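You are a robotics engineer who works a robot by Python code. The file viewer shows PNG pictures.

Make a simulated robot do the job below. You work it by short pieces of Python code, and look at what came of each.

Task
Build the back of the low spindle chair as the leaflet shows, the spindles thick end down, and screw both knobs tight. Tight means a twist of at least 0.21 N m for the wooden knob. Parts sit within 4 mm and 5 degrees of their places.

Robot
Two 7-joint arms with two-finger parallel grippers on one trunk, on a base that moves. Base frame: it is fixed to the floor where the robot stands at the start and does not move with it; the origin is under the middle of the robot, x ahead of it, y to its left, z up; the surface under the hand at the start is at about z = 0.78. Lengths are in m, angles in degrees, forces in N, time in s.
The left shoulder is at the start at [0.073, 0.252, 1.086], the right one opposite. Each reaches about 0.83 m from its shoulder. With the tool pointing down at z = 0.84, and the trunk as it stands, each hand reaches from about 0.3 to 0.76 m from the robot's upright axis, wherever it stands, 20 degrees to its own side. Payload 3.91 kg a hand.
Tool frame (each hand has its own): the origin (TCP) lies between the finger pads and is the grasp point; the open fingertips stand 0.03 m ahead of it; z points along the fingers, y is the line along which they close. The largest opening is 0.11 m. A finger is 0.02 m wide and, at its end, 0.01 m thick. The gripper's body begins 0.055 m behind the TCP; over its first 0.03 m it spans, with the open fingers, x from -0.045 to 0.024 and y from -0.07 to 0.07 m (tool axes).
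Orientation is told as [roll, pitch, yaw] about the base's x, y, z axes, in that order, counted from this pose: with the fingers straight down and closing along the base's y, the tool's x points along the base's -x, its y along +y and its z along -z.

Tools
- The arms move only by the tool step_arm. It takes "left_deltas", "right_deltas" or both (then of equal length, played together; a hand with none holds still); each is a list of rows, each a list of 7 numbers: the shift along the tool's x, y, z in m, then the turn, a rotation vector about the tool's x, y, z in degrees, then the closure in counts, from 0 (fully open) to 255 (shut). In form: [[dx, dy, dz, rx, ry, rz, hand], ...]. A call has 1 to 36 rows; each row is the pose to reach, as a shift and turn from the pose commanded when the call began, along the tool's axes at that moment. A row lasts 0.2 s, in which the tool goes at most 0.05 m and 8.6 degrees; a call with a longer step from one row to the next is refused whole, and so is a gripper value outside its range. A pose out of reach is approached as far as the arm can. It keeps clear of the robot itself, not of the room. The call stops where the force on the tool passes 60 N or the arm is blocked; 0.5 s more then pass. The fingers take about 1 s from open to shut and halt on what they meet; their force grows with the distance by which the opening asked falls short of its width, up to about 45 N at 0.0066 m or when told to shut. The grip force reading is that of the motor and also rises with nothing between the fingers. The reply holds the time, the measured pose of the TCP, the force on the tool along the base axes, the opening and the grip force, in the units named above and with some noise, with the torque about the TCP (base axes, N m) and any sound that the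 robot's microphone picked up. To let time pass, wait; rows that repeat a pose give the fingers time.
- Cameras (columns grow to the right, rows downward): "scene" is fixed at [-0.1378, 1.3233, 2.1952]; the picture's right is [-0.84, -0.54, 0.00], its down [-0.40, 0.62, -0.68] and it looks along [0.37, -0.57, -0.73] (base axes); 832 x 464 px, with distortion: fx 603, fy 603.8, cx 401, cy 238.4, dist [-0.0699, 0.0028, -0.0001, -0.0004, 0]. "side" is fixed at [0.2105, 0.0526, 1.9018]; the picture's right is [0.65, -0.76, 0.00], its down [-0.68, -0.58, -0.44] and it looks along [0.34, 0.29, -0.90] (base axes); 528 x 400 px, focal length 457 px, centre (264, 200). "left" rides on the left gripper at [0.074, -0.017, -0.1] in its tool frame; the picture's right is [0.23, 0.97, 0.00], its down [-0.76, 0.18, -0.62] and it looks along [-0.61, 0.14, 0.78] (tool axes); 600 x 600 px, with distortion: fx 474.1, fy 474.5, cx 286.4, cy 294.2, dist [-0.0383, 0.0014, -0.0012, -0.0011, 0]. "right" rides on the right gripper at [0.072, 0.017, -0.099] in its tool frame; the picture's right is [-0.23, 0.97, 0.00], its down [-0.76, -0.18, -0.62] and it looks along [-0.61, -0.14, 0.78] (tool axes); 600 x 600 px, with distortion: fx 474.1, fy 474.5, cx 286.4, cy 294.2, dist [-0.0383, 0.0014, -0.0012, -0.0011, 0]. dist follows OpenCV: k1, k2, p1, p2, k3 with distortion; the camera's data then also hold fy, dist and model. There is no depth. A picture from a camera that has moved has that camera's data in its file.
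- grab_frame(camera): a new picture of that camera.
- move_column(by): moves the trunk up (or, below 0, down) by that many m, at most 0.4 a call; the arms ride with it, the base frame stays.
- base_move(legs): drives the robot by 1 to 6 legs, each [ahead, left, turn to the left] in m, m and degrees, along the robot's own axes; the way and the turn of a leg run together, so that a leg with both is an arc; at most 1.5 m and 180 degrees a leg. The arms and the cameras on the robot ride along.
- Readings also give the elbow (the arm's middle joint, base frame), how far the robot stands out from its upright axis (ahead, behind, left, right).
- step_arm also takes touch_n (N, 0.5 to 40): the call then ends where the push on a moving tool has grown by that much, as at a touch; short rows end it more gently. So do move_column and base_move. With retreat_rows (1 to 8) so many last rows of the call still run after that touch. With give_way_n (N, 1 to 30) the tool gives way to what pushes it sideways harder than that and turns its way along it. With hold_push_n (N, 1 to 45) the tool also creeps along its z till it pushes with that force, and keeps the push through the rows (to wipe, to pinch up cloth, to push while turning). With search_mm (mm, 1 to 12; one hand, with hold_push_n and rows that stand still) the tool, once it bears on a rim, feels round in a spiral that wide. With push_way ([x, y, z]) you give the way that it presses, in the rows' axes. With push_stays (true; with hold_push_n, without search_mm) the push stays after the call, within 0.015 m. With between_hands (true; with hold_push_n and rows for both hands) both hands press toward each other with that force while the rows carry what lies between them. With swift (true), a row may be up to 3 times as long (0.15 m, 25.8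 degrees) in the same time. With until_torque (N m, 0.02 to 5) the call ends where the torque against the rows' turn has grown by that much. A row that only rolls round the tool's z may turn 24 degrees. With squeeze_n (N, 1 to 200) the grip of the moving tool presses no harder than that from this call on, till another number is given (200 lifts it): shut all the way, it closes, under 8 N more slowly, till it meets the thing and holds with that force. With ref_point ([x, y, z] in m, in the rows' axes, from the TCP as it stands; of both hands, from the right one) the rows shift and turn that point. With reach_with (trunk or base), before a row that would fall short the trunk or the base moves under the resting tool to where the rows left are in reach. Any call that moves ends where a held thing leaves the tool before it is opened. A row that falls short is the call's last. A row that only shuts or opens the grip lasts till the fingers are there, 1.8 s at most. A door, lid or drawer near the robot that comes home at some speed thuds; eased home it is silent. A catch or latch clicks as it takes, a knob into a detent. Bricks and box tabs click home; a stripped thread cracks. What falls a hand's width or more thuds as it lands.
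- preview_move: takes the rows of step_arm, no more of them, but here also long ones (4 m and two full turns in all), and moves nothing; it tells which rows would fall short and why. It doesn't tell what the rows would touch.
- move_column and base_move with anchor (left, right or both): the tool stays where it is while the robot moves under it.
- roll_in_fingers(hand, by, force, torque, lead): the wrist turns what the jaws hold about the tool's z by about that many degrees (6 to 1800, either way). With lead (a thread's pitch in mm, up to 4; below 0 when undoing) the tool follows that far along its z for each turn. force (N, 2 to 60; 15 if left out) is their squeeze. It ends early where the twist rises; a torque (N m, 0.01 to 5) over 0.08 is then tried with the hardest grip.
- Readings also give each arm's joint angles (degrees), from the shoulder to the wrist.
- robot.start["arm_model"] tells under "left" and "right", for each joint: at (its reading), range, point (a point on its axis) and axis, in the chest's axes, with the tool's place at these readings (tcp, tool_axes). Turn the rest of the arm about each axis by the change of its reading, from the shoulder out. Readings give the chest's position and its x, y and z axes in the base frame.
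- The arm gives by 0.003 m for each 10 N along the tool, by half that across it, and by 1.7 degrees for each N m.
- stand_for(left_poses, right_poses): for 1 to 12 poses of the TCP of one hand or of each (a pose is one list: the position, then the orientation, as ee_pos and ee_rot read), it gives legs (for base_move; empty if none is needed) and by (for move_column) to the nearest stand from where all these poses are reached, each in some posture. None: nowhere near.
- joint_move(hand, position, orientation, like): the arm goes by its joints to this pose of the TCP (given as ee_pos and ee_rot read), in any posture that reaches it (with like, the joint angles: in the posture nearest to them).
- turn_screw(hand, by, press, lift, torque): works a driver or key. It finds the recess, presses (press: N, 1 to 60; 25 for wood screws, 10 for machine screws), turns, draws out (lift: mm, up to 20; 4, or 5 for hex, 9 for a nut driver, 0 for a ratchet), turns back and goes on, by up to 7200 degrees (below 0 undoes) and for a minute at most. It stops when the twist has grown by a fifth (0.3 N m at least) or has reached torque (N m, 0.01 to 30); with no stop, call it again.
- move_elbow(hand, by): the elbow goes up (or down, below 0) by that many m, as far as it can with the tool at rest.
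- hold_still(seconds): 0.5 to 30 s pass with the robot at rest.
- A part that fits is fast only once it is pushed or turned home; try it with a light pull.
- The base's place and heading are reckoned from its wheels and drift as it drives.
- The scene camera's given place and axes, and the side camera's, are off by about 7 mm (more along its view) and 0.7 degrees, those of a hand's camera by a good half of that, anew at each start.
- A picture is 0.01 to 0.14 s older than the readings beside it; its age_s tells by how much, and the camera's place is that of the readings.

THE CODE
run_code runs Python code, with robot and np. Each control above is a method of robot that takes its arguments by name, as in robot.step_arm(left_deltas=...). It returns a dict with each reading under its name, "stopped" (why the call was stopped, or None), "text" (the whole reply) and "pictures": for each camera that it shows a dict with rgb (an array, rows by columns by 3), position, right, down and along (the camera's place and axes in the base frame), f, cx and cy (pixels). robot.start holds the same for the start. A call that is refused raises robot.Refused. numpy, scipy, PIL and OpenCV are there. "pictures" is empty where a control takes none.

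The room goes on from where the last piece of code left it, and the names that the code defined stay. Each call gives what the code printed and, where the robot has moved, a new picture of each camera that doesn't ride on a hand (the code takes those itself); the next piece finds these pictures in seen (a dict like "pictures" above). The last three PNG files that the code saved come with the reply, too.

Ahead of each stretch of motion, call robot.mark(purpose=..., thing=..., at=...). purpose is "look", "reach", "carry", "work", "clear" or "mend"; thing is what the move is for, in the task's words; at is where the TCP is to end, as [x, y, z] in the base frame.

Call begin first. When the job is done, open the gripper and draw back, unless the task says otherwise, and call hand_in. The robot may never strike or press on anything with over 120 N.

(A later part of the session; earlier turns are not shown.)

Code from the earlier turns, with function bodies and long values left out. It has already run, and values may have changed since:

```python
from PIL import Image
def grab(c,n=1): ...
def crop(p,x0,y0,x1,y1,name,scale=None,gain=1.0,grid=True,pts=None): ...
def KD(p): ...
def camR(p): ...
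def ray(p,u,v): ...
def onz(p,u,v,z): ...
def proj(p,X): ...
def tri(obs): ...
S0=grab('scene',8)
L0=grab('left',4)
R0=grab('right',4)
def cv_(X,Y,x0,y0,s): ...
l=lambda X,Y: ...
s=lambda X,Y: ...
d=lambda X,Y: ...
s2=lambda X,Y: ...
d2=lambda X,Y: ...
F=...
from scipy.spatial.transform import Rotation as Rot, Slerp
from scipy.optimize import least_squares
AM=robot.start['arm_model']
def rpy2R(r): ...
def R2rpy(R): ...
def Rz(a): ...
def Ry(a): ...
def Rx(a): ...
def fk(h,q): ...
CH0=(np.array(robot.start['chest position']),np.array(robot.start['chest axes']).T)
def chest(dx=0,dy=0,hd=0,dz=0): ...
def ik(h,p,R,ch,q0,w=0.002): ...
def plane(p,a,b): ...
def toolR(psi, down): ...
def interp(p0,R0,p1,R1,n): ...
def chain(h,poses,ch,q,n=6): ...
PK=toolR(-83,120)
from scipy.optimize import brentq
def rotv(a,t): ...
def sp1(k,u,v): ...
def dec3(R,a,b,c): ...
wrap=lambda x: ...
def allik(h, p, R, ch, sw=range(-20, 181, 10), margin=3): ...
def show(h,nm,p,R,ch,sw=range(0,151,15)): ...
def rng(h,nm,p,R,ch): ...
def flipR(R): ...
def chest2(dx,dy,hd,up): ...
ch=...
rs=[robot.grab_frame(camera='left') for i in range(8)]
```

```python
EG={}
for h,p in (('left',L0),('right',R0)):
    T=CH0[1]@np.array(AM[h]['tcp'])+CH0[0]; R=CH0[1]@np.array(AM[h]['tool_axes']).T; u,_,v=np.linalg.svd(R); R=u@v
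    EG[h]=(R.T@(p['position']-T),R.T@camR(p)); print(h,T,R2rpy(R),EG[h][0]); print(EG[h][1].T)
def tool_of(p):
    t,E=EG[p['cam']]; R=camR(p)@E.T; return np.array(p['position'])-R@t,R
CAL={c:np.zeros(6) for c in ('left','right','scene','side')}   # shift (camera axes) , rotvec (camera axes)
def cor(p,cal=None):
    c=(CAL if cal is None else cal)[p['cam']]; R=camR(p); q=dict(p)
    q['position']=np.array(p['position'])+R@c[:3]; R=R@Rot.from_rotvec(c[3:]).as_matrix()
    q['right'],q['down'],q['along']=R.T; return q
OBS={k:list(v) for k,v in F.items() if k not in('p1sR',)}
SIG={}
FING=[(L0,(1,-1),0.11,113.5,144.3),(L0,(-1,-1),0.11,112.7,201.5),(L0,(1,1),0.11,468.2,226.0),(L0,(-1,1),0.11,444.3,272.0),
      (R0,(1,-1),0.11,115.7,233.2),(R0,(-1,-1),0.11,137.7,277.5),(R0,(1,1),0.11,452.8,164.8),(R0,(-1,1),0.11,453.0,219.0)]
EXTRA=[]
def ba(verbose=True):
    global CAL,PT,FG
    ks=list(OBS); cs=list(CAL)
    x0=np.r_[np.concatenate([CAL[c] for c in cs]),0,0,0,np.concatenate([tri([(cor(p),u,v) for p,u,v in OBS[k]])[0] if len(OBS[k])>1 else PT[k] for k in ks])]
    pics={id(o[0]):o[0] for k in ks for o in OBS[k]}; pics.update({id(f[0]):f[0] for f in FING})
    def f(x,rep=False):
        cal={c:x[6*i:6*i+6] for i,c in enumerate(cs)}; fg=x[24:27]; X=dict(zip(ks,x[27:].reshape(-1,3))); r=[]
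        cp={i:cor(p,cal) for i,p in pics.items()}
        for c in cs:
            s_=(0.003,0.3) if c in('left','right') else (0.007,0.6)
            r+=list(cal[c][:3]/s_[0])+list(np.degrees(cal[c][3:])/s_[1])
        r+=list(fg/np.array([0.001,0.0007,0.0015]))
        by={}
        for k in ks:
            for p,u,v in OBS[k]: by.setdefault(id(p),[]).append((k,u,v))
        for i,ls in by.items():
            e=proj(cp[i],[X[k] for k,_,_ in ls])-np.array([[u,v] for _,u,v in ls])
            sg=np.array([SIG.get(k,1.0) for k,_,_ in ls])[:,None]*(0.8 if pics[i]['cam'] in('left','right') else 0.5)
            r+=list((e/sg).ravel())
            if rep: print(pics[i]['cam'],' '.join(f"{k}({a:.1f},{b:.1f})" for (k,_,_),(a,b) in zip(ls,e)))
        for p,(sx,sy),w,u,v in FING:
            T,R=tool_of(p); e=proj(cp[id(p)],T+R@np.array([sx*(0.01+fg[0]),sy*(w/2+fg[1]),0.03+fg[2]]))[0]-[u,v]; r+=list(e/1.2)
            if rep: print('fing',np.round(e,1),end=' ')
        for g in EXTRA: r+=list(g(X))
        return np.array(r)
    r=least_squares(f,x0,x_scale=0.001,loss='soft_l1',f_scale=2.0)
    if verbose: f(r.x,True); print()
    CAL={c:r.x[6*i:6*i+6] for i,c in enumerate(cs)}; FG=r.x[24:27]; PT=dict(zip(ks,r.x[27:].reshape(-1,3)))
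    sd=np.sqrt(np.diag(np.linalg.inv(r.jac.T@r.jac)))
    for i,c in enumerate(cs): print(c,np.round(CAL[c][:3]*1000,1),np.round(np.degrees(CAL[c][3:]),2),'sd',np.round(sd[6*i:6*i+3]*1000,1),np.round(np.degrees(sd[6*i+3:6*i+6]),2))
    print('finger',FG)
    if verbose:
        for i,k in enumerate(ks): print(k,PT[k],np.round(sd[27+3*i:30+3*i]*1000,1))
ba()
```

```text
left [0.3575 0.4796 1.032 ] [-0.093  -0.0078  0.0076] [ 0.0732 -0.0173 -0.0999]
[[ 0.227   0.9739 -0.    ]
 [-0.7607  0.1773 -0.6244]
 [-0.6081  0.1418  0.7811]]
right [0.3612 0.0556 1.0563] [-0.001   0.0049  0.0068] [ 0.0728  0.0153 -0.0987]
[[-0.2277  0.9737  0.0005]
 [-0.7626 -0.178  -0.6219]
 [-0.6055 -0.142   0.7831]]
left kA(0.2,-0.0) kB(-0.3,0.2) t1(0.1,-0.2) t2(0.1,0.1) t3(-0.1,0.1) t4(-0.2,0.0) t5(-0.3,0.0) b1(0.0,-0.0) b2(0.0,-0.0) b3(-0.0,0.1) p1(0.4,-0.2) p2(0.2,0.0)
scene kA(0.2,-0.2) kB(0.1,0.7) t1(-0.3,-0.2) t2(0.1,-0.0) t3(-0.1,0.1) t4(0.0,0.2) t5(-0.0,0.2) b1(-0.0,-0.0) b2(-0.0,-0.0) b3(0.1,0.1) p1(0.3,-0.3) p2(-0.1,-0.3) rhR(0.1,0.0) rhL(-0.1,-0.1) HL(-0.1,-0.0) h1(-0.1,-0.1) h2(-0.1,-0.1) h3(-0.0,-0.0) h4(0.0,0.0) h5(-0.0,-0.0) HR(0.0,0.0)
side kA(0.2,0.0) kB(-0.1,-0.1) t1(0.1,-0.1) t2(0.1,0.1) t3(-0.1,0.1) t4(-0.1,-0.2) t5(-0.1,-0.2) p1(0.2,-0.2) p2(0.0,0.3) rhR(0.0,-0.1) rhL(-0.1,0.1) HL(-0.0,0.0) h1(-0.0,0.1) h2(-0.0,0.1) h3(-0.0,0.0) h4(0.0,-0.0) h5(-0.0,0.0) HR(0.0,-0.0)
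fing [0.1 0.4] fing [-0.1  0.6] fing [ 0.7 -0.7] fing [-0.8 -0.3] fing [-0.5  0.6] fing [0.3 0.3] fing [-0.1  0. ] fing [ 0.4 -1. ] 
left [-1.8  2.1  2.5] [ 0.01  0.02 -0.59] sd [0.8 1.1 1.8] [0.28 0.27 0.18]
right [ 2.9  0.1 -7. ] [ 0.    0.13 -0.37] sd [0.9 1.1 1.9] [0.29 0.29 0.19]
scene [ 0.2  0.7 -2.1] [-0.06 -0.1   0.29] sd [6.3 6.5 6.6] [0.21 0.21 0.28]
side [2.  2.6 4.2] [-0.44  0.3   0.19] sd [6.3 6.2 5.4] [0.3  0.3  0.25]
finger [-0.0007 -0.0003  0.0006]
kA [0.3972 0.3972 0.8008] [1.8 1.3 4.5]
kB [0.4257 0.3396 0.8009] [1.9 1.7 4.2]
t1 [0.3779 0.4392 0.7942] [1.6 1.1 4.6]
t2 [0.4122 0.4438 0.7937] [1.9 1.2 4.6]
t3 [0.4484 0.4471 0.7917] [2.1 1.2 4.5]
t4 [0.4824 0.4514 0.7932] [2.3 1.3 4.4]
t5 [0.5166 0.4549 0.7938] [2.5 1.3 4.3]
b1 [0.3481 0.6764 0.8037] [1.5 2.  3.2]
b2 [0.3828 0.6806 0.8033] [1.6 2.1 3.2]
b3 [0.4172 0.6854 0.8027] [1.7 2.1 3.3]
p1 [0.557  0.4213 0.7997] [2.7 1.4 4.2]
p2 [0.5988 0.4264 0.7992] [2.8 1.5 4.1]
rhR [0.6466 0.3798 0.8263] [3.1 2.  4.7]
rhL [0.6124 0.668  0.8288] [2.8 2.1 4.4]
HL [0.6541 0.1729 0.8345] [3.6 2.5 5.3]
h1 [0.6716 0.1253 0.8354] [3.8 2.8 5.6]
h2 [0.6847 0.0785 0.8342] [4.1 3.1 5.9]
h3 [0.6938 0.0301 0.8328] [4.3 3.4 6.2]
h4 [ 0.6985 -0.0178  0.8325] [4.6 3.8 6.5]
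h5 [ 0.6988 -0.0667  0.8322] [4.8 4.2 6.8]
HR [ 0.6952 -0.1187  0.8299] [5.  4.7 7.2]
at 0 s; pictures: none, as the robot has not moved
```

```python
from scipy.interpolate import CubicSpline, PchipInterpolator
from scipy.spatial.transform import RotationSpline
ST=dict(robot.start); GRIP={'left':0,'right':0}; LOG=[]
def cnt(w): return int(round(np.clip(255*(1-w/0.11),0,255)))
def pose(h): return np.array(ST[h+'_ee_pos']),rpy2R(ST[h+'_ee_rot'])
def path(h,wps,n=None,step=0.04,ang=7.5,start=None,ease=True):
    """wps: list of (pos,R[,grip]); smooth curve through them, eased at both ends"""
    p0,R0=start if start else pose(h)
    Ps=[p0]+[np.array(w[0],float) for w in wps]; Rs=[R0]+[w[1] for w in wps]
    G=[GRIP[h]]
    for w in wps: G.append(w[2] if len(w)>2 and w[2] is not None else G[-1])
    seg=[max(np.linalg.norm(Ps[i+1]-Ps[i])/step,np.degrees(Rot.from_matrix(Rs[i].T@Rs[i+1]).magnitude())/ang,0.2) for i in range(len(wps))]
    t=np.r_[0,np.cumsum(seg)]
    fp=PchipInterpolator(t,np.array(Ps)); 
    rv=[np.zeros(3)]+[Rot.from_matrix(R0.T@R).as_rotvec() for R in Rs[1:]]
    fr=PchipInterpolator(t,np.array(rv))
    N=n or max(1,int(np.ceil(t[-1]))+(1 if ease and t[-1]>2 else 0))
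    while True:
        u=np.arange(1,N+1)/N
        if ease and N>2:
            v=np.ones(N); v[0]=0.6; v[-1]=0.45; u=np.cumsum(v)/v.sum()
        tt=u*t[-1]; P=fp(tt); RV=fr(tt)
        dp=np.linalg.norm(np.diff(np.vstack([p0,P]),axis=0),axis=1).max()
        rr=Rot.from_rotvec(np.vstack([np.zeros(3),RV])); da=np.degrees((rr[:-1].inv()*rr[1:]).magnitude()).max()
        if (dp<0.049 and da<8.4): break
        N+=1
    return [list(R0.T@(p-p0))+list(np.degrees(r))+[int(round(np.interp(x,t,G)))] for p,r,x in zip(P,RV,tt)]
def rep(r,hands=('left',)):
    print('t',r['t'],'stopped',r['stopped'])
    for h in hands: print(h,r[h+'_ee_pos'],r[h+'_ee_rot'],'F',r[h+'_wrist_force'],'T',r[h+'_ft_torque'],'w',r[h+'_gripper_width'],r[h+'_gripper_force'],'q',r[h+'_joint angles'],'el',r[h+'_elbow'])
    ex=[x for x in r['text'].split('\n') if not x.startswith(('left_','right_','t:','trunk travel','robot x','stands out','chest'))]
    if ex: print(ex)
def upd(r):
    ST.update({k:v for k,v in r.items() if k!='pictures'}); LOG.append({k:v for k,v in r.items() if k!='pictures'})
def go(left=None,right=None,preview=False,n=None,step=0.04,ang=7.5,ease=True,quiet=False,**kw):
    a={}
    W={'left':left,'right':right}; hs=[h for h in W if W[h]]
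    N=max(len(path(h,W[h],n,step,ang,ease=ease)) for h in hs)
    for h in hs: a[h+'_deltas']=path(h,W[h],N,step,ang,ease=ease)
    assert len({len(v) for v in a.values()})==1
    if preview:
        r=robot.preview_move(**a); print(N,'rows:',r['text']); return r
    r=robot.step_arm(**a,**kw); upd(r)
    for h in hs: GRIP[h]=a[h+'_deltas'][-1][6]
    if not quiet: rep(r,hs)
    return r
def campose(h,T,R):
    t,E=EG[h]; p=dict(L0 if h=='left' else R0); p['position']=T+R@t; p['right'],p['down'],p['along']=(R@E).T; return p
RO=flipR(toolR(12,38)); TO=np.array([0.36,-0.05,0.985])-RO@EG['right'][0]
print(TO,R2rpy(RO))
pv=campose('right',TO,RO)
for k in ['HL','h1','h3','h5','HR']: print(k,proj(pv,[PT[k],PT[k]+[0,0,0.1],PT[k]+[0,0,0.21]]).round().tolist())
show('right','obs',TO,RO,CH0)
d=PT['b1']-PT['t1']; print(np.degrees(np.arctan2(d[1],d[0])),np.linalg.norm(d))
go(left=[([0.372,0.49,0.975],toolR(-83,90))],right=[(TO,RO)],preview=True)
for nm,p,R in [('sp1',[0.355,0.575,0.82],PK),('h1',[0.665,0.14,0.925],toolR(-82,30)),('h5',[0.69,-0.05,0.925],toolR(-82,30)),('HL',[0.645,0.2,0.95],toolR(-82,30)),('HRb',[0.675,-0.115,0.95],flipR(toolR(8,30)))]: rng('left',nm,p,R,CH0)
```

```text
[ 0.4831 -0.0395  0.9816] [  0. -52.  12.]
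HL [[544.0, 20.0], [574.0, 166.0], [604.0, 330.0]]
h1 [[467.0, 44.0], [494.0, 185.0], [523.0, 343.0]]
h3 [[327.0, 74.0], [353.0, 210.0], [380.0, 362.0]]
h5 [[195.0, 96.0], [219.0, 233.0], [247.0, 386.0]]
HR [[120.0, 102.0], [144.0, 242.0], [173.0, 397.0]]
obs
     0 [  57  -17  -30  131  -19 -111    7] [ 0.23 -0.14  0.82]
     60 [  94   20  -63  131   25 -108   67] [ 0.37 -0.34  0.95]
     60 [  94   20  -63  131 -155  108 -113] [ 0.37 -0.34  0.95]
     75 [ 107   25  -75  131   34 -101   79] [ 0.38 -0.37  1.02]
     75 [ 107   25  -75  131 -146  101 -101] [ 0.38 -0.37  1.02]
     90 [122  27 -89 131  40 -92  91] [ 0.38 -0.38  1.09]
     90 [ 122   27  -89  131 -140   92  -89] [ 0.38 -0.38  1.09]
     105 [ 137   26 -102  131   45  -83  101] [ 0.38 -0.37  1.17]
     105 [ 137   26 -102  131 -135   83  -79] [ 0.38 -0.37  1.17]
     120 [ 150   21 -115  131   48  -72  111] [ 0.36 -0.35  1.23]
     120 [ 150   21 -115  131 -132   72  -69] [ 0.36 -0.35  1.23]
     135 [ 162   15 -126  131   49  -62  121] [ 0.33 -0.31  1.29]
     135 [ 162   15 -126  131 -131   62  -59] [ 0.33 -0.31  1.29]
97.15299276878967 0.23924682210170348
14 rows: every row is in reach
   sp1 [70, 80, 90, 100, 110, 120, 130, 140] [ 140   92 -127  117   56  -92  127] [0.09 0.59 1.07]
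   h1 [0, 10, 20, 30, 40, 50, 60, 70, 80, 90, 100] [ 120   35 -101   64  155  -53   99] [0.36 0.42 1.08]
   h5 [0, 10, 20, 30, 40, 50, 60, 70, 80, 90, 100, 140] [ 119    8 -101   45  154  -47  106] [0.41 0.27 1.07]
   HL [0, 10, 20, 30, 40, 50, 60, 70, 80, 90, 100] [ 123   44 -102   69  156  -57   99] [0.33 0.46 1.09]
   HRb [50, 60, 70, 80, 90, 100, 110, 120, 130] [ 122  -14 -100   58   36  -77   92] [0.39 0.14 1.09]
at 0 s; pictures: scene, side
```

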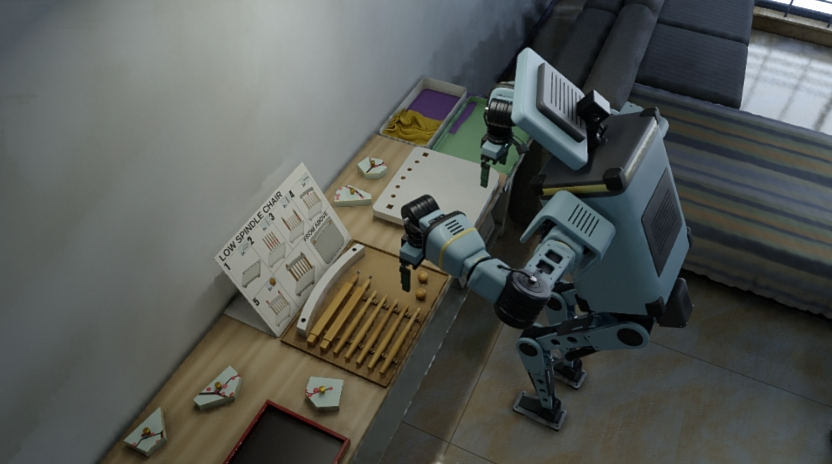

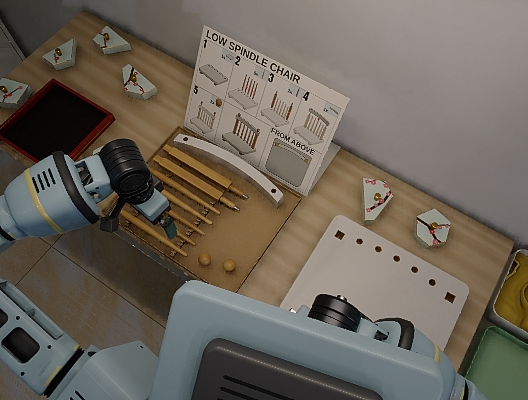

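```python
RO=flipR(toolR(16,39)); TO=np.array([0.365,-0.055,0.985])-RO@EG['right'][0]
robot.mark(purpose='reach',thing='first spindle',at=[0.36,0.585,0.815])
r=go(left=[([0.372,0.49,0.975],toolR(-83,90))],right=[(TO,RO)])
print(r['text'])
L1=grab('left',3); R1=grab('right',3)
print(tool_of(L1)[0],R2rpy(tool_of(L1)[1]),tool_of(R1)[0],R2rpy(tool_of(R1)[1]),TO,R2rpy(RO))
crop(L1,0,0,600,420,'a.png',scale=3,pts=proj(cor(L1),list(PT.values())))
crop(R1,0,0,600,420,'b.png',scale=3,pts=proj(cor(R1),list(PT.values())))
```

```text
t 3.3 stopped None
left [0.3712, 0.4891, 0.9741] [0.0, 0.0, 97.1] F [0.9, -0.4, 0.4] T [0.0, -0.01, 0.0] w 0.11 0.1 q [38.0, 120.4, -16.1, 116.2, 115.2, -71.2, 112.8] el [0.0812, 0.5441, 1.2508]
right [0.488, -0.0357, 0.9793] [-0.3, -50.9, 16.4] F [-0.2, 0.5, 0.8] T [0.02, 0.01, 0.0] w 0.1102 0.0 q [128.1, 28.1, -95.0, 130.3, 42.9, -83.4, 91.2] el [0.3789, -0.3853, 1.1266]
["left joints allow a turn about the tool's z of: [290.0, -80.0]", "right joints allow a turn about the tool's z of: [160.0, -300.0]"]
t: 3.3
left_ee_pos: [0.3712, 0.4891, 0.9741]
left_ee_rot: [0.0, 0.0, 97.1]
left_wrist_force: [0.9, -0.4, 0.4]
left_ft_torque: [0.0, -0.01, 0.0]
left_gripper_width: 0.11
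left_gripper_force: 0.1
left_joint angles: [38.0, 120.4, -16.1, 116.2, 115.2, -71.2, 112.8]
left_elbow: [0.0812, 0.5441, 1.2508]
right_ee_pos: [0.488, -0.0357, 0.9793]
right_ee_rot: [-0.3, -50.9, 16.4]
right_wrist_force: [-0.2, 0.5, 0.8]
right_ft_torque: [0.02, 0.01, 0.0]
right_gripper_width: 0.1102
right_gripper_force: 0.0
right_joint angles: [128.1, 28.1, -95.0, 130.3, 42.9, -83.4, 91.2]
right_elbow: [0.3789, -0.3853, 1.1266]
left joints allow a turn about the tool's z of: [290.0, -80.0]
right joints allow a turn about the tool's z of: [160.0, -300.0]
trunk travel left (down, up): [-0.35, 0.164]
robot x, y, heading: [-0.0024, 0.0017, 0.1]
stands out: [0.533, 0.306, 0.617, 0.444]
chest position: [0.0554, -0.0005, 1.0977]
chest axes: [[0.8608, 0.0, -0.509], [0.0, 1.0, 0.0], [0.509, 0.0, 0.8608]]
[0.372  0.4886 0.9742] [ 0.0245  0.1955 97.1841] [ 0.4873 -0.034   0.9787] [ -0.3386 -50.995   16.336 ] [ 0.487  -0.0359  0.9795] [ -0. -51.  16.]
at 3 s; pictures: scene, side, a.png, b.png
```

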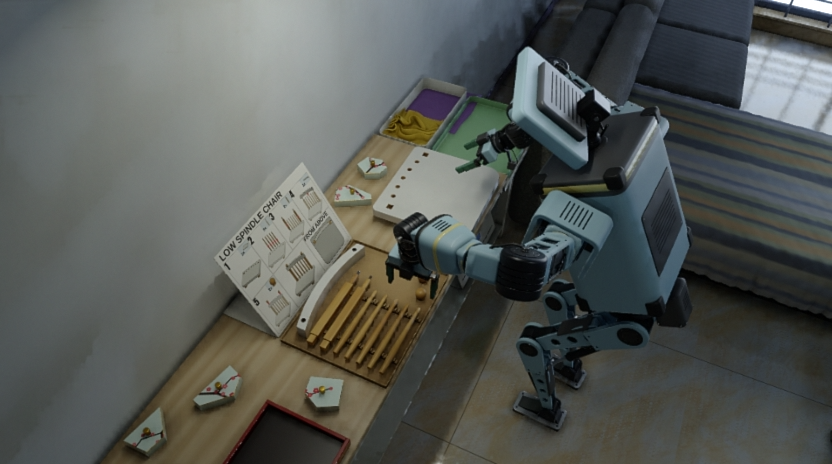

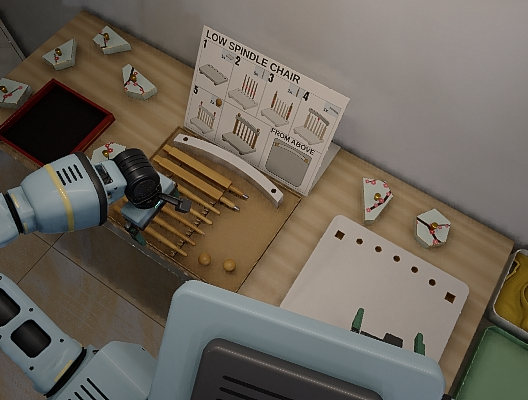

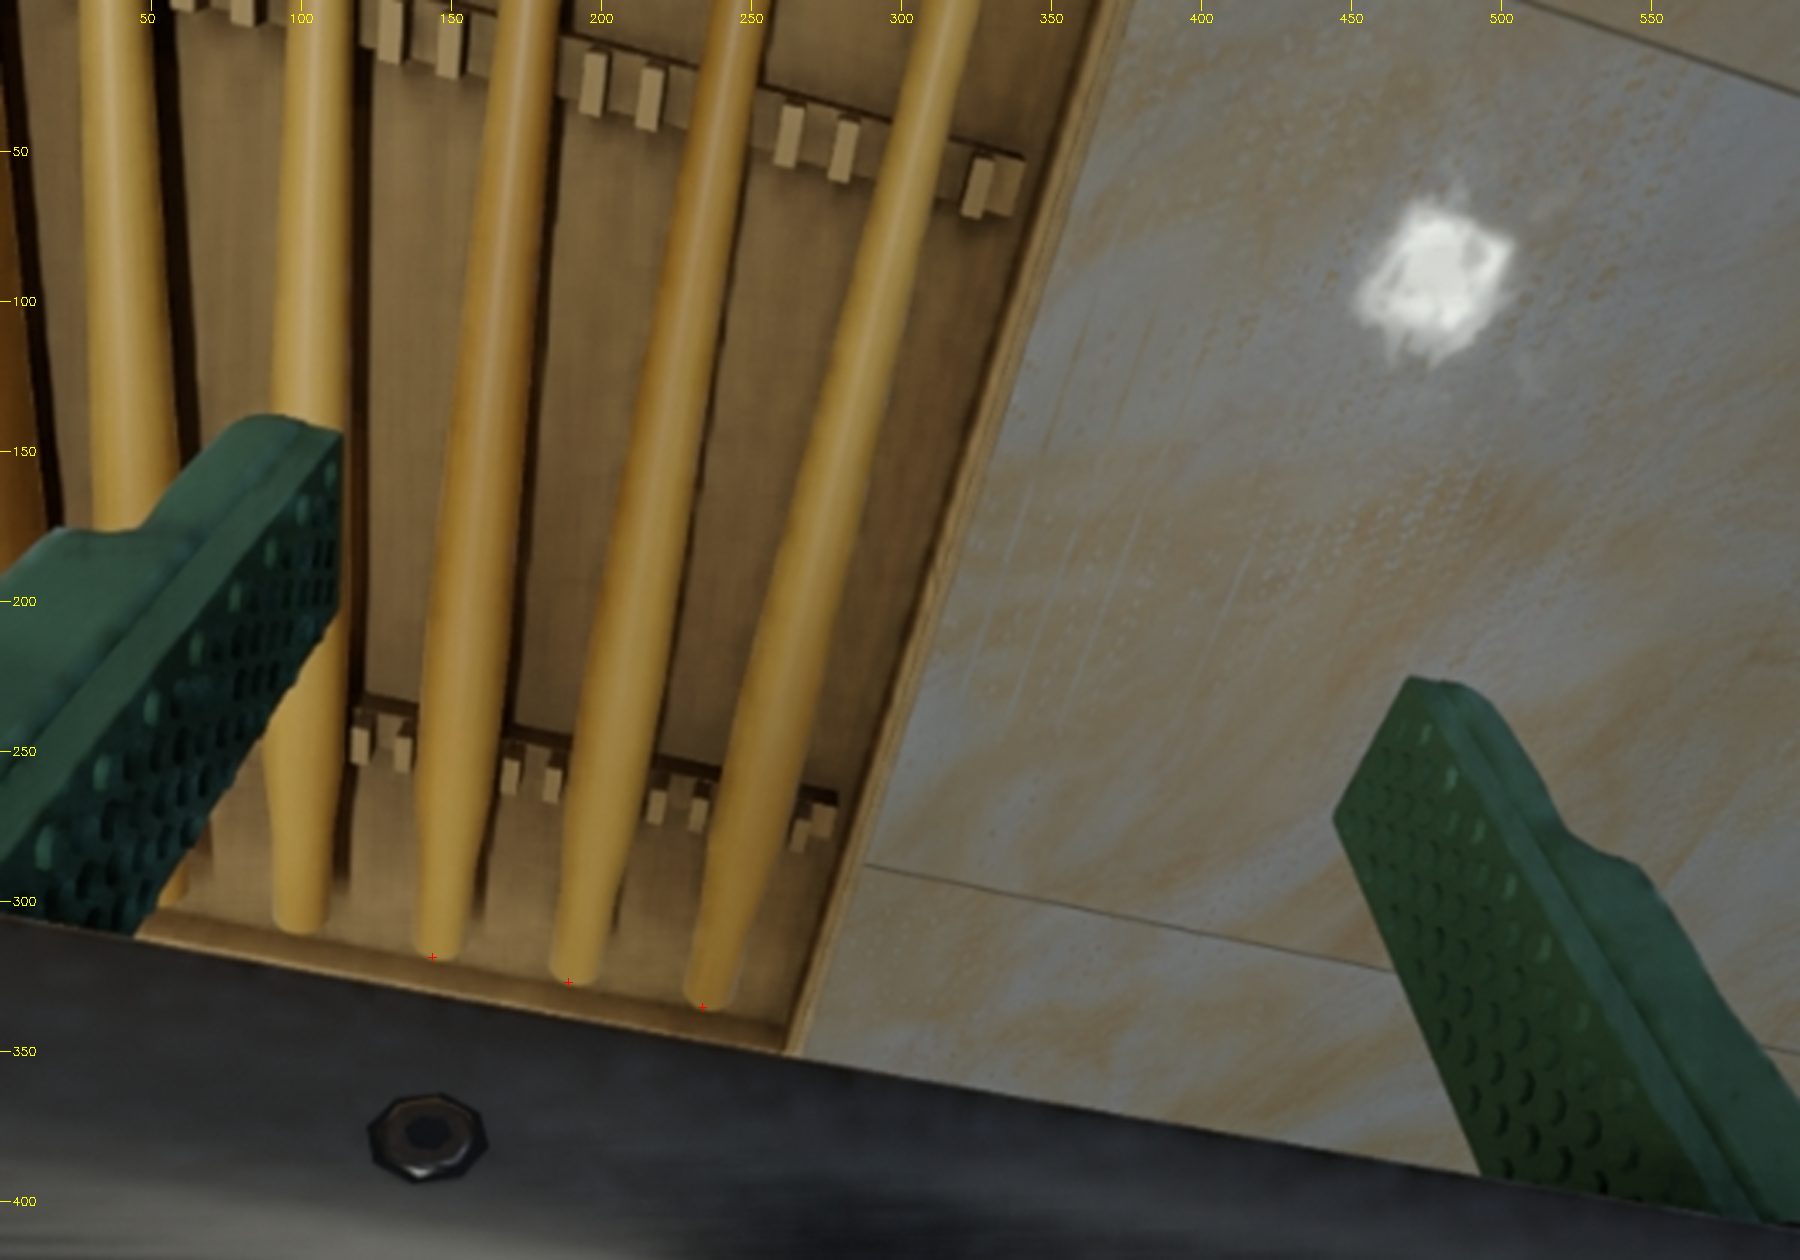

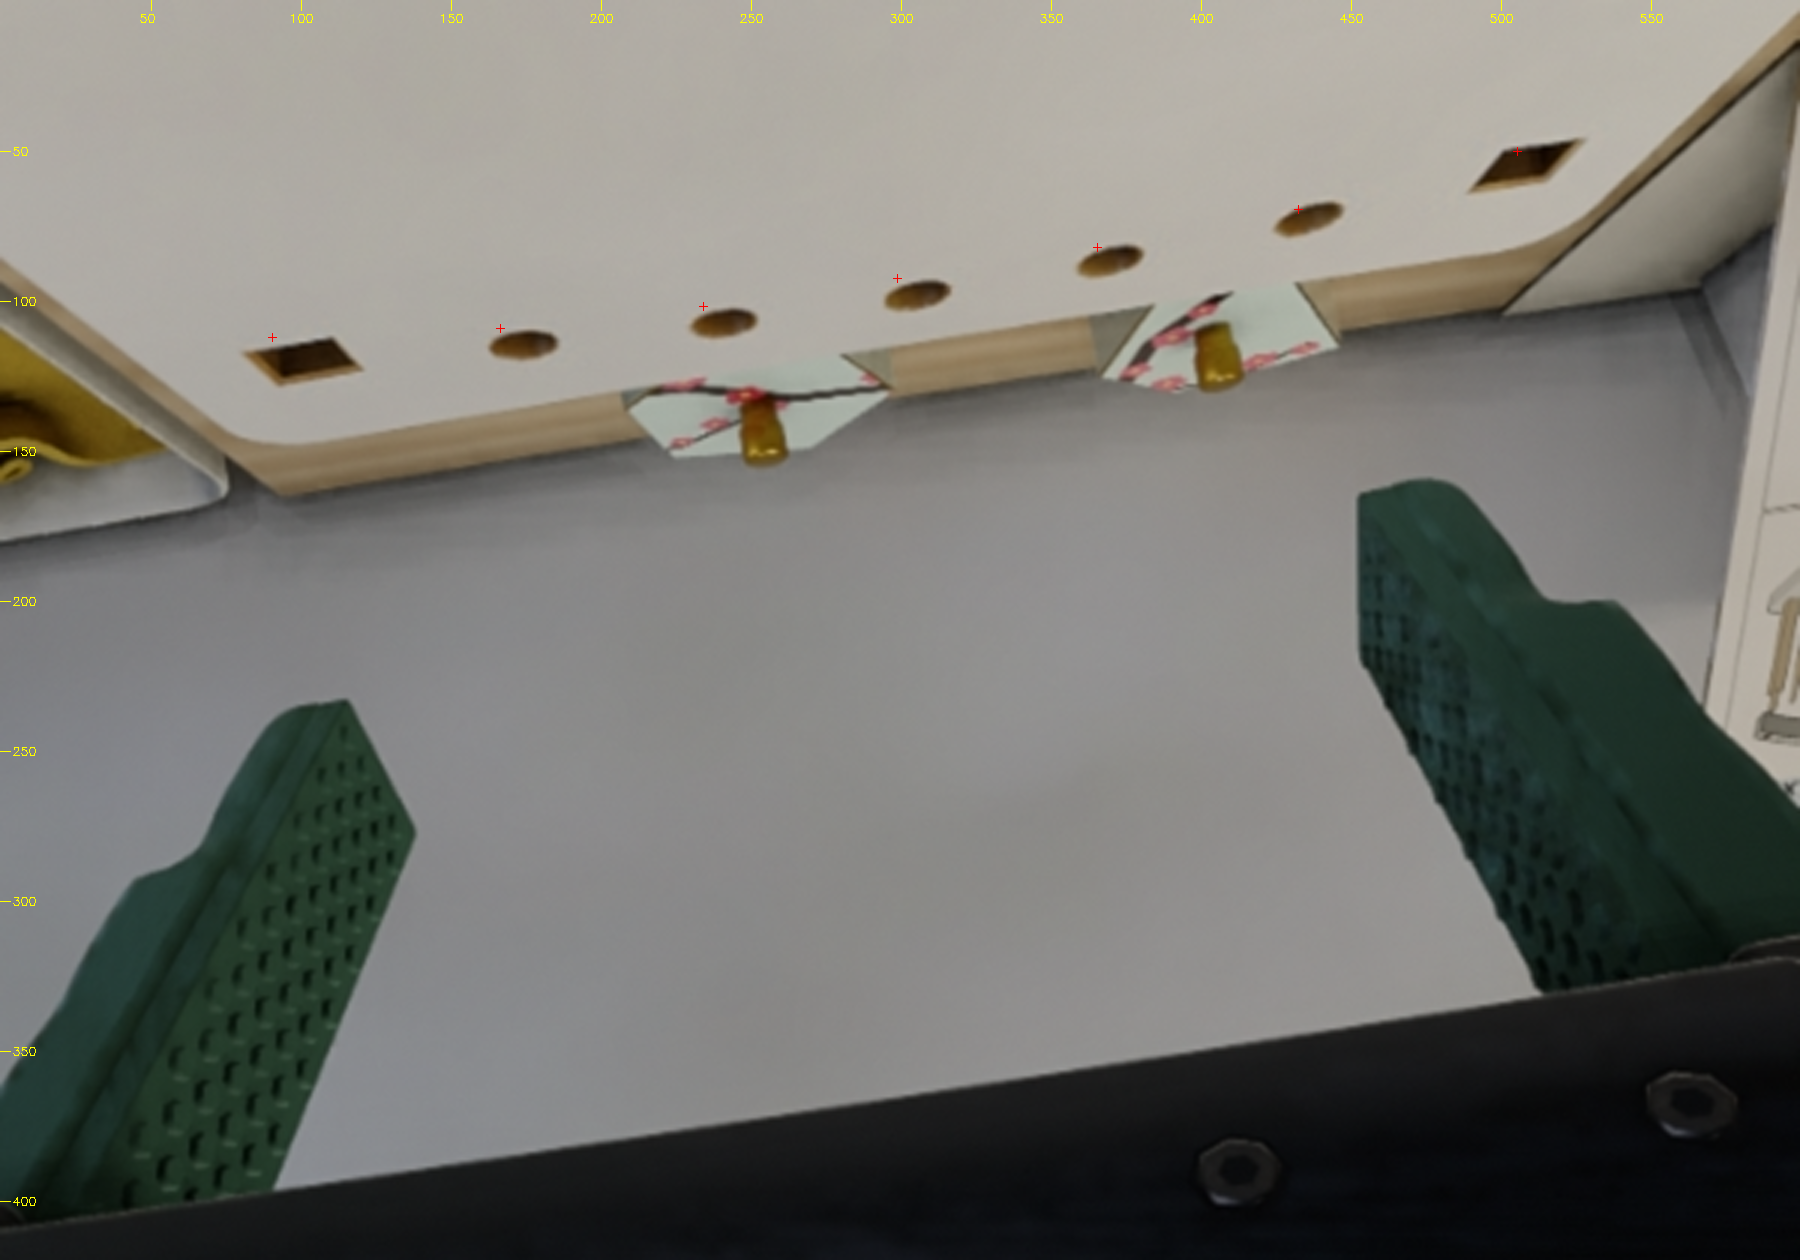

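```python
print({c:(p['position'],p['along']) for c,p in r['pictures'].items()})
print(L1['position'],L1['along'],R1['position'],R1['along'])
def fkpose(h,S=None):
    S=S or ST; p,R,_=fk(h,S[h+'_joint angles']); C=np.array(S['chest axes']).T; return C@p+np.array(S['chest position']),C@R
for h in ('left','right'):
    p,R=fkpose(h); print(h,p,R2rpy(R))
a=crop(L0,245,35,305,275,'x.png',scale=5,gain=1.2); b=crop(L0,415,60,515,300,'x.png',scale=5,gain=1.2)
Image.fromarray(np.hstack([a,b])).save('a.png')
a=crop(L1,110,0,350,90,'x.png',scale=6,gain=1.5); b=crop(L1,70,220,310,350,'x.png',scale=6,gain=1.5)
Image.fromarray(np.vstack([a,b])).save('b.png')
import os; os.remove('x.png')
```

```text
{}
[0.3983 0.4185 1.0744] [-0.2167  0.5829 -0.7831] [ 0.3653 -0.0532  0.9842] [ 0.9902  0.1375 -0.0217]
left [0.3713 0.489  0.9738] [ 0.1135  0.129  97.2371]
right [ 0.487  -0.0368  0.9787] [ -0.465  -50.9347  16.4628]
at 3 s; pictures: a.png, b.png
```

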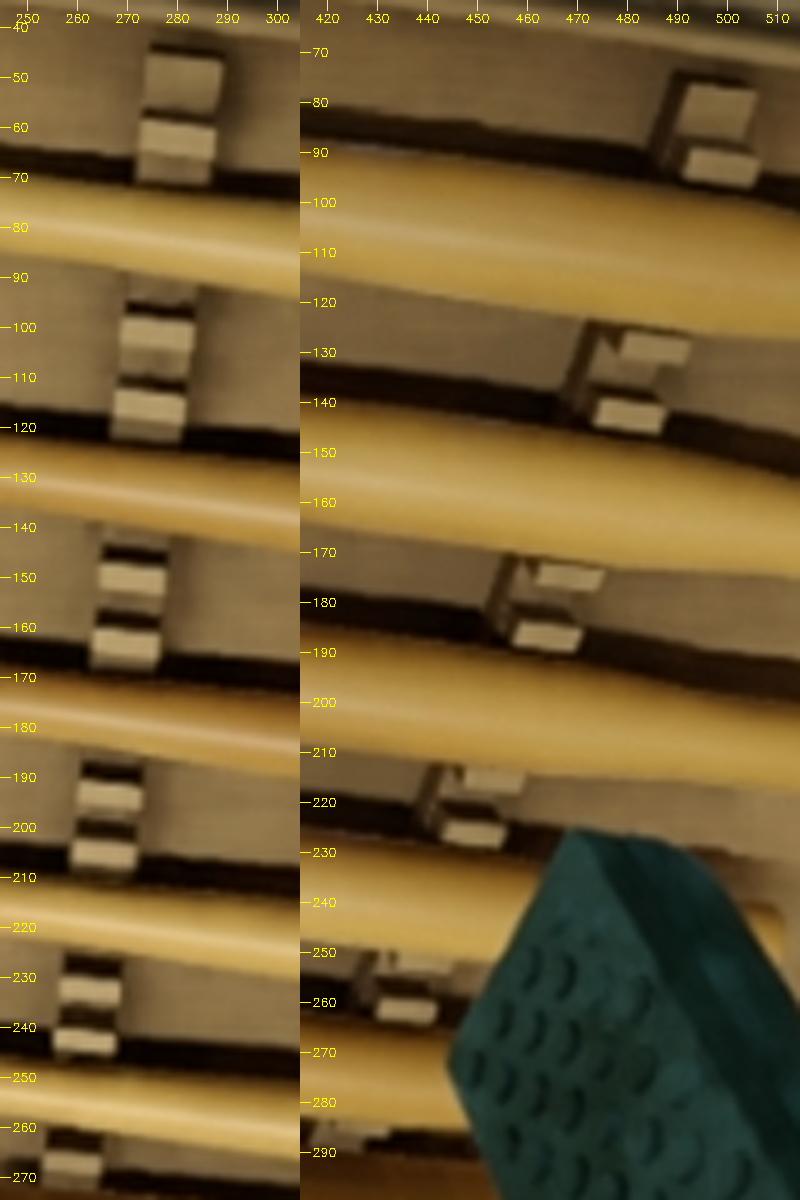

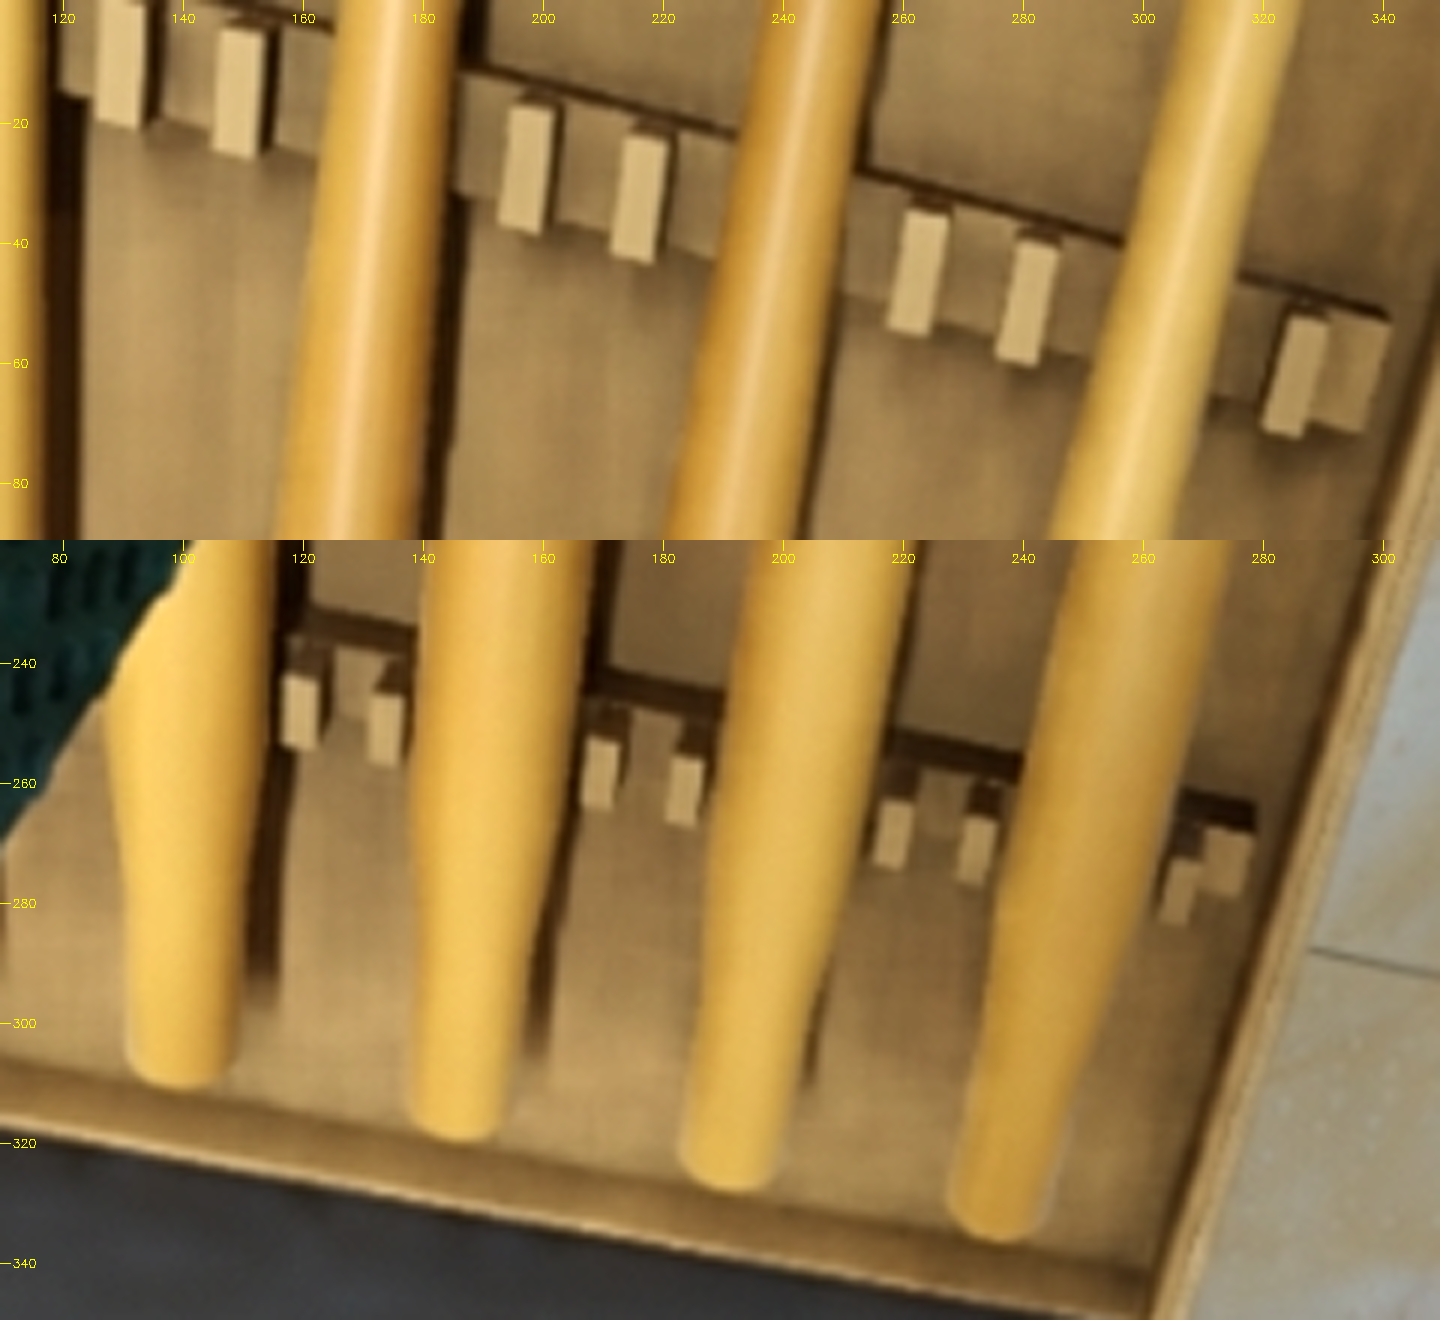

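```python
EG['left']=(np.array([0.0738,-0.017,-0.0998]),EG['left'][1]); EG['right']=(np.array([0.0724,0.0168,-0.099]),EG['right'][1])
def best_pose(h,S,p):
    a=(np.array(S[h+'_ee_pos']),rpy2R(S[h+'_ee_rot'])); b=fkpose(h,S)
    t,E=EG[h]; Rc=camR(p['raw'])@E.T; c=(np.array(p['raw']['position'])-Rc@t,Rc)
    T=0.5*a[0]+0.25*b[0]+0.25*c[0]; R=Rot.from_matrix([a[1],b[1],c[1]]).mean([0.5,0.25,0.25]).as_matrix()
    return T,R
def setpose(p,T,R):
    t,E=EG[p['cam']]; p['T'],p['R']=T,R; p['position']=T+R@t; p['right'],p['down'],p['along']=(R@E).T
def fix(p,S):
    if 'raw' not in p: p['raw']={k:np.array(p[k]) for k in('position','right','down','along')}
    setpose(p,*best_pose(p['cam'],S,p)); p['d']=np.zeros(6); return p
fix(L0,robot.start); fix(R0,robot.start); fix(L1,ST); fix(R1,ST)
def hg(h,n=3): return fix(grab(h,n),ST)
def tool_of(p,d=None):
    d=p['d'] if d is None else d
    return p['T']+d[:3],Rot.from_rotvec(d[3:]).as_matrix()@p['R']
def cor(p,cal=None,d=None):
    q=dict(p)
    if 'T' in p: setpose(q,*tool_of(p,d))
    c=(CAL if cal is None else cal)[p['cam']]; R=camR(q)
    q['position']=np.array(q['position'])+R@c[:3]; R=R@Rot.from_rotvec(c[3:]).as_matrix()
    q['right'],q['down'],q['along']=R.T; return q
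def fproj(p,X):
    Y=(np.atleast_2d(X)-p['position'])@np.array([p['right'],p['down'],p['along']]).T
    x=Y[:,0]/Y[:,2]; y=Y[:,1]/Y[:,2]; k1,k2,p1,p2,_=p.get('dist',np.zeros(5)); r2=x*x+y*y; k=1+k1*r2+k2*r2*r2
    return np.c_[p['f']*(x*k+2*p1*x*y+p2*(r2+2*x*x))+p['cx'],p.get('fy',p['f'])*(y*k+p1*(r2+2*y*y)+2*p2*x*y)+p['cy']]
def ba(verbose=True,show=None):
    global CAL,PT,FG
    ks=list(OBS); cs=list(CAL)
    pics={id(o[0]):o[0] for k in ks for o in OBS[k]}; pics.update({id(f[0]):f[0] for f in FING})
    hp=[i for i,p in pics.items() if 'T' in p]; n0=27+6*len(hp)
    x0=np.r_[np.concatenate([CAL[c] for c in cs]),FG,np.concatenate([pics[i]['d'] for i in hp]),np.concatenate([tri([(cor(p),u,v) for p,u,v in OBS[k]])[0] if k not in PT else PT[k] for k in ks])]
    by={}
    for k in ks:
        for p,u,v in OBS[k]: by.setdefault(id(p),[]).append((k,u,v))
    def f(x,rep=False):
        cal={c:x[6*i:6*i+6] for i,c in enumerate(cs)}; fg=x[24:27]; D=dict(zip(hp,x[27:n0].reshape(-1,6))); X=dict(zip(ks,x[n0:].reshape(-1,3))); r=[]
        cp={i:cor(p,cal,D.get(i)) for i,p in pics.items()}
        for c in cs:
            s_=(0.003,0.3) if c in('left','right') else (0.007,0.6)
            r+=list(cal[c][:3]/s_[0])+list(np.degrees(cal[c][3:])/s_[1])
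        for i in hp: r+=list(D[i][:3]/0.0004)+list(np.degrees(D[i][3:])/0.07)
        r+=list(fg/np.array([0.001,0.0007,0.0015]))
        for i,ls in by.items():
            e=fproj(cp[i],np.array([X[k] for k,_,_ in ls]))-np.array([[u,v] for _,u,v in ls])
            sg=np.array([SIG.get(k,1.0) for k,_,_ in ls])[:,None]*(0.5 if pics[i]['cam'] in('left','right') else 0.35)
            r+=list((e/sg).ravel())
            if rep: print(pics[i]['cam'],' '.join(f"{k}({a:.1f},{b:.1f})" for (k,_,_),(a,b) in zip(ls,e)))
        for p,(sx,sy),w,u,v in FING:
            T,R=tool_of(p,D[id(p)]); e=fproj(cp[id(p)],T+R@np.array([sx*(0.01+fg[0]),sy*(w/2+fg[1]),0.03+fg[2]]))[0]-[u,v]; r+=list(e/1.0)
            if rep: print('fing',np.round(e,1),end=' ')
        for g in EXTRA: r+=list(g(X))
        return np.array(r)
    r=least_squares(f,x0,x_scale=0.001,loss='soft_l1',f_scale=2.0,max_nfev=25)
    if verbose: f(r.x,True); print()
    CAL={c:r.x[6*i:6*i+6] for i,c in enumerate(cs)}; FG=r.x[24:27]; PT.update(dict(zip(ks,r.x[n0:].reshape(-1,3))))
    for i,d in zip(hp,r.x[27:n0].reshape(-1,6)): pics[i]['d']=d
    sd=np.sqrt(np.diag(np.linalg.inv(r.jac.T@r.jac)))
    for i,c in enumerate(cs): print(c,np.round(CAL[c][:3]*1000,1),np.round(np.degrees(CAL[c][3:]),2),'sd',np.round(sd[6*i:6*i+3]*1000,1),np.round(np.degrees(sd[6*i+3:6*i+6]),2))
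    print('finger',FG,'pose corr',[np.round(pics[i]['d'][:3]*1000,1).tolist() for i in hp])
    for i,k in enumerate(ks):
        if show is None or k in show: print(k,PT[k],np.round(sd[n0+3*i:n0+3+3*i]*1000,1))
def add(k,p,X,Y,x0,y0,s_): OBS.setdefault(k,[]).append((p,)+cv_(X,Y,x0,y0,s_))
for k,a,b in [('A1',(178,137),(1296,376)),('A2',(157,333),(1028,302)),('A3',(149,409),(918,271)),('A4',(132,578),(640,198)),('A5',(126,644),(527,168)),('A6',(110,796),(241,92)),('A7',(104,854),(121,63))]:
    add(k,L0,*a,245,35,5); add(k,L1,*b,110,0,6)
for k,a,b in [('B1',(420,167),(1181,351)),('B2',(355,347),(977,309)),('B3',(330,415),(893,294)),('B5',(247,636),(601,232)),('B7',(174,834),(301,172))]:
    add(k,L0,*a,415,60,5); add(k,L1,*b,70,220,6)
def quadc(c):
    c=np.array(c,float); t=np.linalg.solve(np.c_[c[2]-c[0],c[1]-c[3]],c[1]-c[0]); return c[0]+t[0]*(c[2]-c[0])
HRc=[(243,353),(332,337),(364,371),(279,385)]; HLc=[(1505,150),(1587,138),(1546,181),(1467,194)]
for k,a in [('h5',(523,345)),('h4',(724,323)),('h3',(917,295)),('h2',(1110,260)),('h1',(1309,218)),('HR',quadc(HRc)),('HL',quadc(HLc))]: add(k,R1,*a,0,0,3)
for k in ['t1','t2','t3','t4','t5','p1','p2','kA','kB']: SIG[k]=1.6
for k in ['b1','b2','b3']: OBS.pop(k)
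HK=['HL','h1','h2','h3','h4','h5','HR']
def level(X):
    r=[]
    for g,s_ in ((HK,0.0002),([k for k in X if k[0] in 'AB' and k[1:].isdigit()],0.0002),(['kA','kB'],0.0003),(['rhL','rhR'],0.0003),(['t1','t2','t3','t4','t5'],0.0005)):
        z=np.array([X[k][2] for k in g]); r+=list((z-z.mean())/s_)
    return r
EXTRA[:]=[level]
ba()
```

```text
left kA(0.1,0.1) kB(-0.2,0.3) t1(-0.0,-0.2) t2(0.0,0.1) t3(-0.1,0.2) t4(-0.2,-0.0) t5(-0.2,-0.1) p1(0.4,-0.2) p2(0.3,0.0) A1(-0.1,0.4) A2(0.0,0.1) A3(0.0,-0.2) A4(0.1,0.0) A5(0.0,-0.2) A6(0.1,-0.3) A7(0.2,-0.1) B1(-0.0,-0.1) B2(-0.2,-0.0) B3(-0.0,0.1) B5(-0.1,0.0) B7(-0.0,-0.1)
scene kA(0.2,-0.2) kB(0.2,0.6) t1(-0.4,-0.0) t2(-0.0,0.0) t3(0.0,-0.1) t4(-0.0,0.2) t5(-0.1,0.3) p1(0.3,-0.4) p2(-0.0,-0.4) rhR(0.2,0.0) rhL(-0.1,0.0) HL(-0.1,-0.1) h1(-0.1,0.2) h2(-0.1,-0.0) h3(0.0,-0.0) h4(0.1,0.0) h5(0.0,0.0) HR(0.0,-0.2)
side kA(0.0,0.1) kB(-0.1,0.1) t1(0.0,0.0) t2(-0.0,0.1) t3(-0.4,0.1) t4(-0.1,-0.2) t5(0.0,-0.2) p1(0.3,-0.2) p2(0.1,0.3) rhR(0.0,-0.2) rhL(0.0,0.1) HL(0.1,-0.1) h1(0.1,0.2) h2(0.1,0.2) h3(-0.1,-0.1) h4(0.0,-0.0) h5(0.0,0.1) HR(-0.2,-0.2)
right HL(0.0,-0.2) h1(0.0,0.1) h2(0.1,0.1) h3(-0.1,-0.0) h4(0.0,0.0) h5(0.1,0.1) HR(-0.2,-0.0)
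left A1(0.3,0.1) A2(0.1,-0.0) A3(-0.2,-0.0) A4(0.0,-0.1) A5(-0.1,-0.0) A6(-0.2,-0.0) A7(-0.0,-0.1) B1(-0.1,0.0) B2(0.0,0.2) B3(0.1,0.0) B5(0.0,0.1) B7(-0.0,0.0)
fing [ 0.3 -0. ] fing [-0.   0.2] fing [ 0.6 -0.2] fing [-0.8  0.3] fing [-0.4  0.3] fing [ 0.4 -0. ] fing [-0.2  0.3] fing [ 0.3 -0.7] 
left [-1.6  3.9  0.8] [ 0.31 -0.17 -0.75] sd [0.5 1.  1.3] [0.19 0.15 0.13]
right [ 1.4  0.4 -9.1] [ 0.03  0.12 -0.47] sd [0.8 0.9 1.4] [0.25 0.26 0.14]
scene [-0.4  2.1 -1.8] [ 0.03 -0.04  0.07] sd [6.1 5.7 5.3] [0.17 0.19 0.26]
side [4.3 4.  8.7] [-0.42  0.18 -0.03] sd [5.9 6.1 3.1] [0.3  0.28 0.2 ]
finger [-0.0006  0.0004  0.0004] pose corr [[-0.1, 0.0, -0.3], [-0.1, -0.0, 0.0], [0.2, 0.0, 0.3], [-0.0, -0.0, 0.0]]
kA [0.3963 0.3954 0.8024] [1.2 0.8 2.6]
kB [0.4249 0.3377 0.8024] [1.4 1.  2.6]
t1 [0.3772 0.4374 0.7944] [1.1 0.7 2.4]
t2 [0.4114 0.442  0.7944] [1.3 0.7 2.4]
t3 [0.4468 0.4455 0.7944] [1.4 0.8 2.4]
t4 [0.4813 0.4497 0.7944] [1.5 0.8 2.4]
t5 [0.5157 0.4533 0.7945] [1.7 0.9 2.4]
p1 [0.5556 0.4198 0.8014] [2.  1.  2.8]
p2 [0.5972 0.4248 0.8008] [2.  1.  2.7]
rhR [0.6448 0.3791 0.8284] [1.8 1.2 2.5]
rhL [0.6106 0.6666 0.8284] [1.8 1.6 2.5]
HL [0.6529 0.173  0.8375] [1.8 1.1 1.6]
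h1 [0.6704 0.1257 0.8375] [1.9 1.1 1.6]
h2 [0.6832 0.0791 0.8375] [2.  1.  1.6]
h3 [0.6918 0.0318 0.8375] [2.2 1.  1.6]
h4 [ 0.6965 -0.0159  0.8375] [2.3 1.1 1.6]
h5 [ 0.6968 -0.0645  0.8375] [2.5 1.2 1.6]
HR [ 0.6925 -0.1148  0.8375] [2.6 1.4 1.6]
A1 [0.3596 0.4707 0.799 ] [0.5 0.5 3.4]
A2 [0.3844 0.4736 0.799 ] [0.5 0.5 3.4]
A3 [0.3945 0.4747 0.799 ] [0.5 0.5 3.4]
A4 [0.419  0.4777 0.799 ] [0.7 0.5 3.4]
A5 [0.4289 0.479  0.799 ] [0.8 0.5 3.4]
A6 [0.4535 0.4818 0.799 ] [1.1 0.6 3.4]
A7 [0.4636 0.4831 0.799 ] [1.2 0.6 3.4]
B1 [0.342  0.6187 0.799 ] [0.7 1.8 3.4]
B2 [0.3667 0.6218 0.799 ] [0.6 1.8 3.4]
B3 [0.3767 0.6231 0.799 ] [0.6 1.8 3.4]
B5 [0.4113 0.627  0.799 ] [0.8 1.8 3.4]
B7 [0.4459 0.6313 0.799 ] [1.1 1.9 3.4]
at 3 s; pictures: none, as the robot has not moved
```

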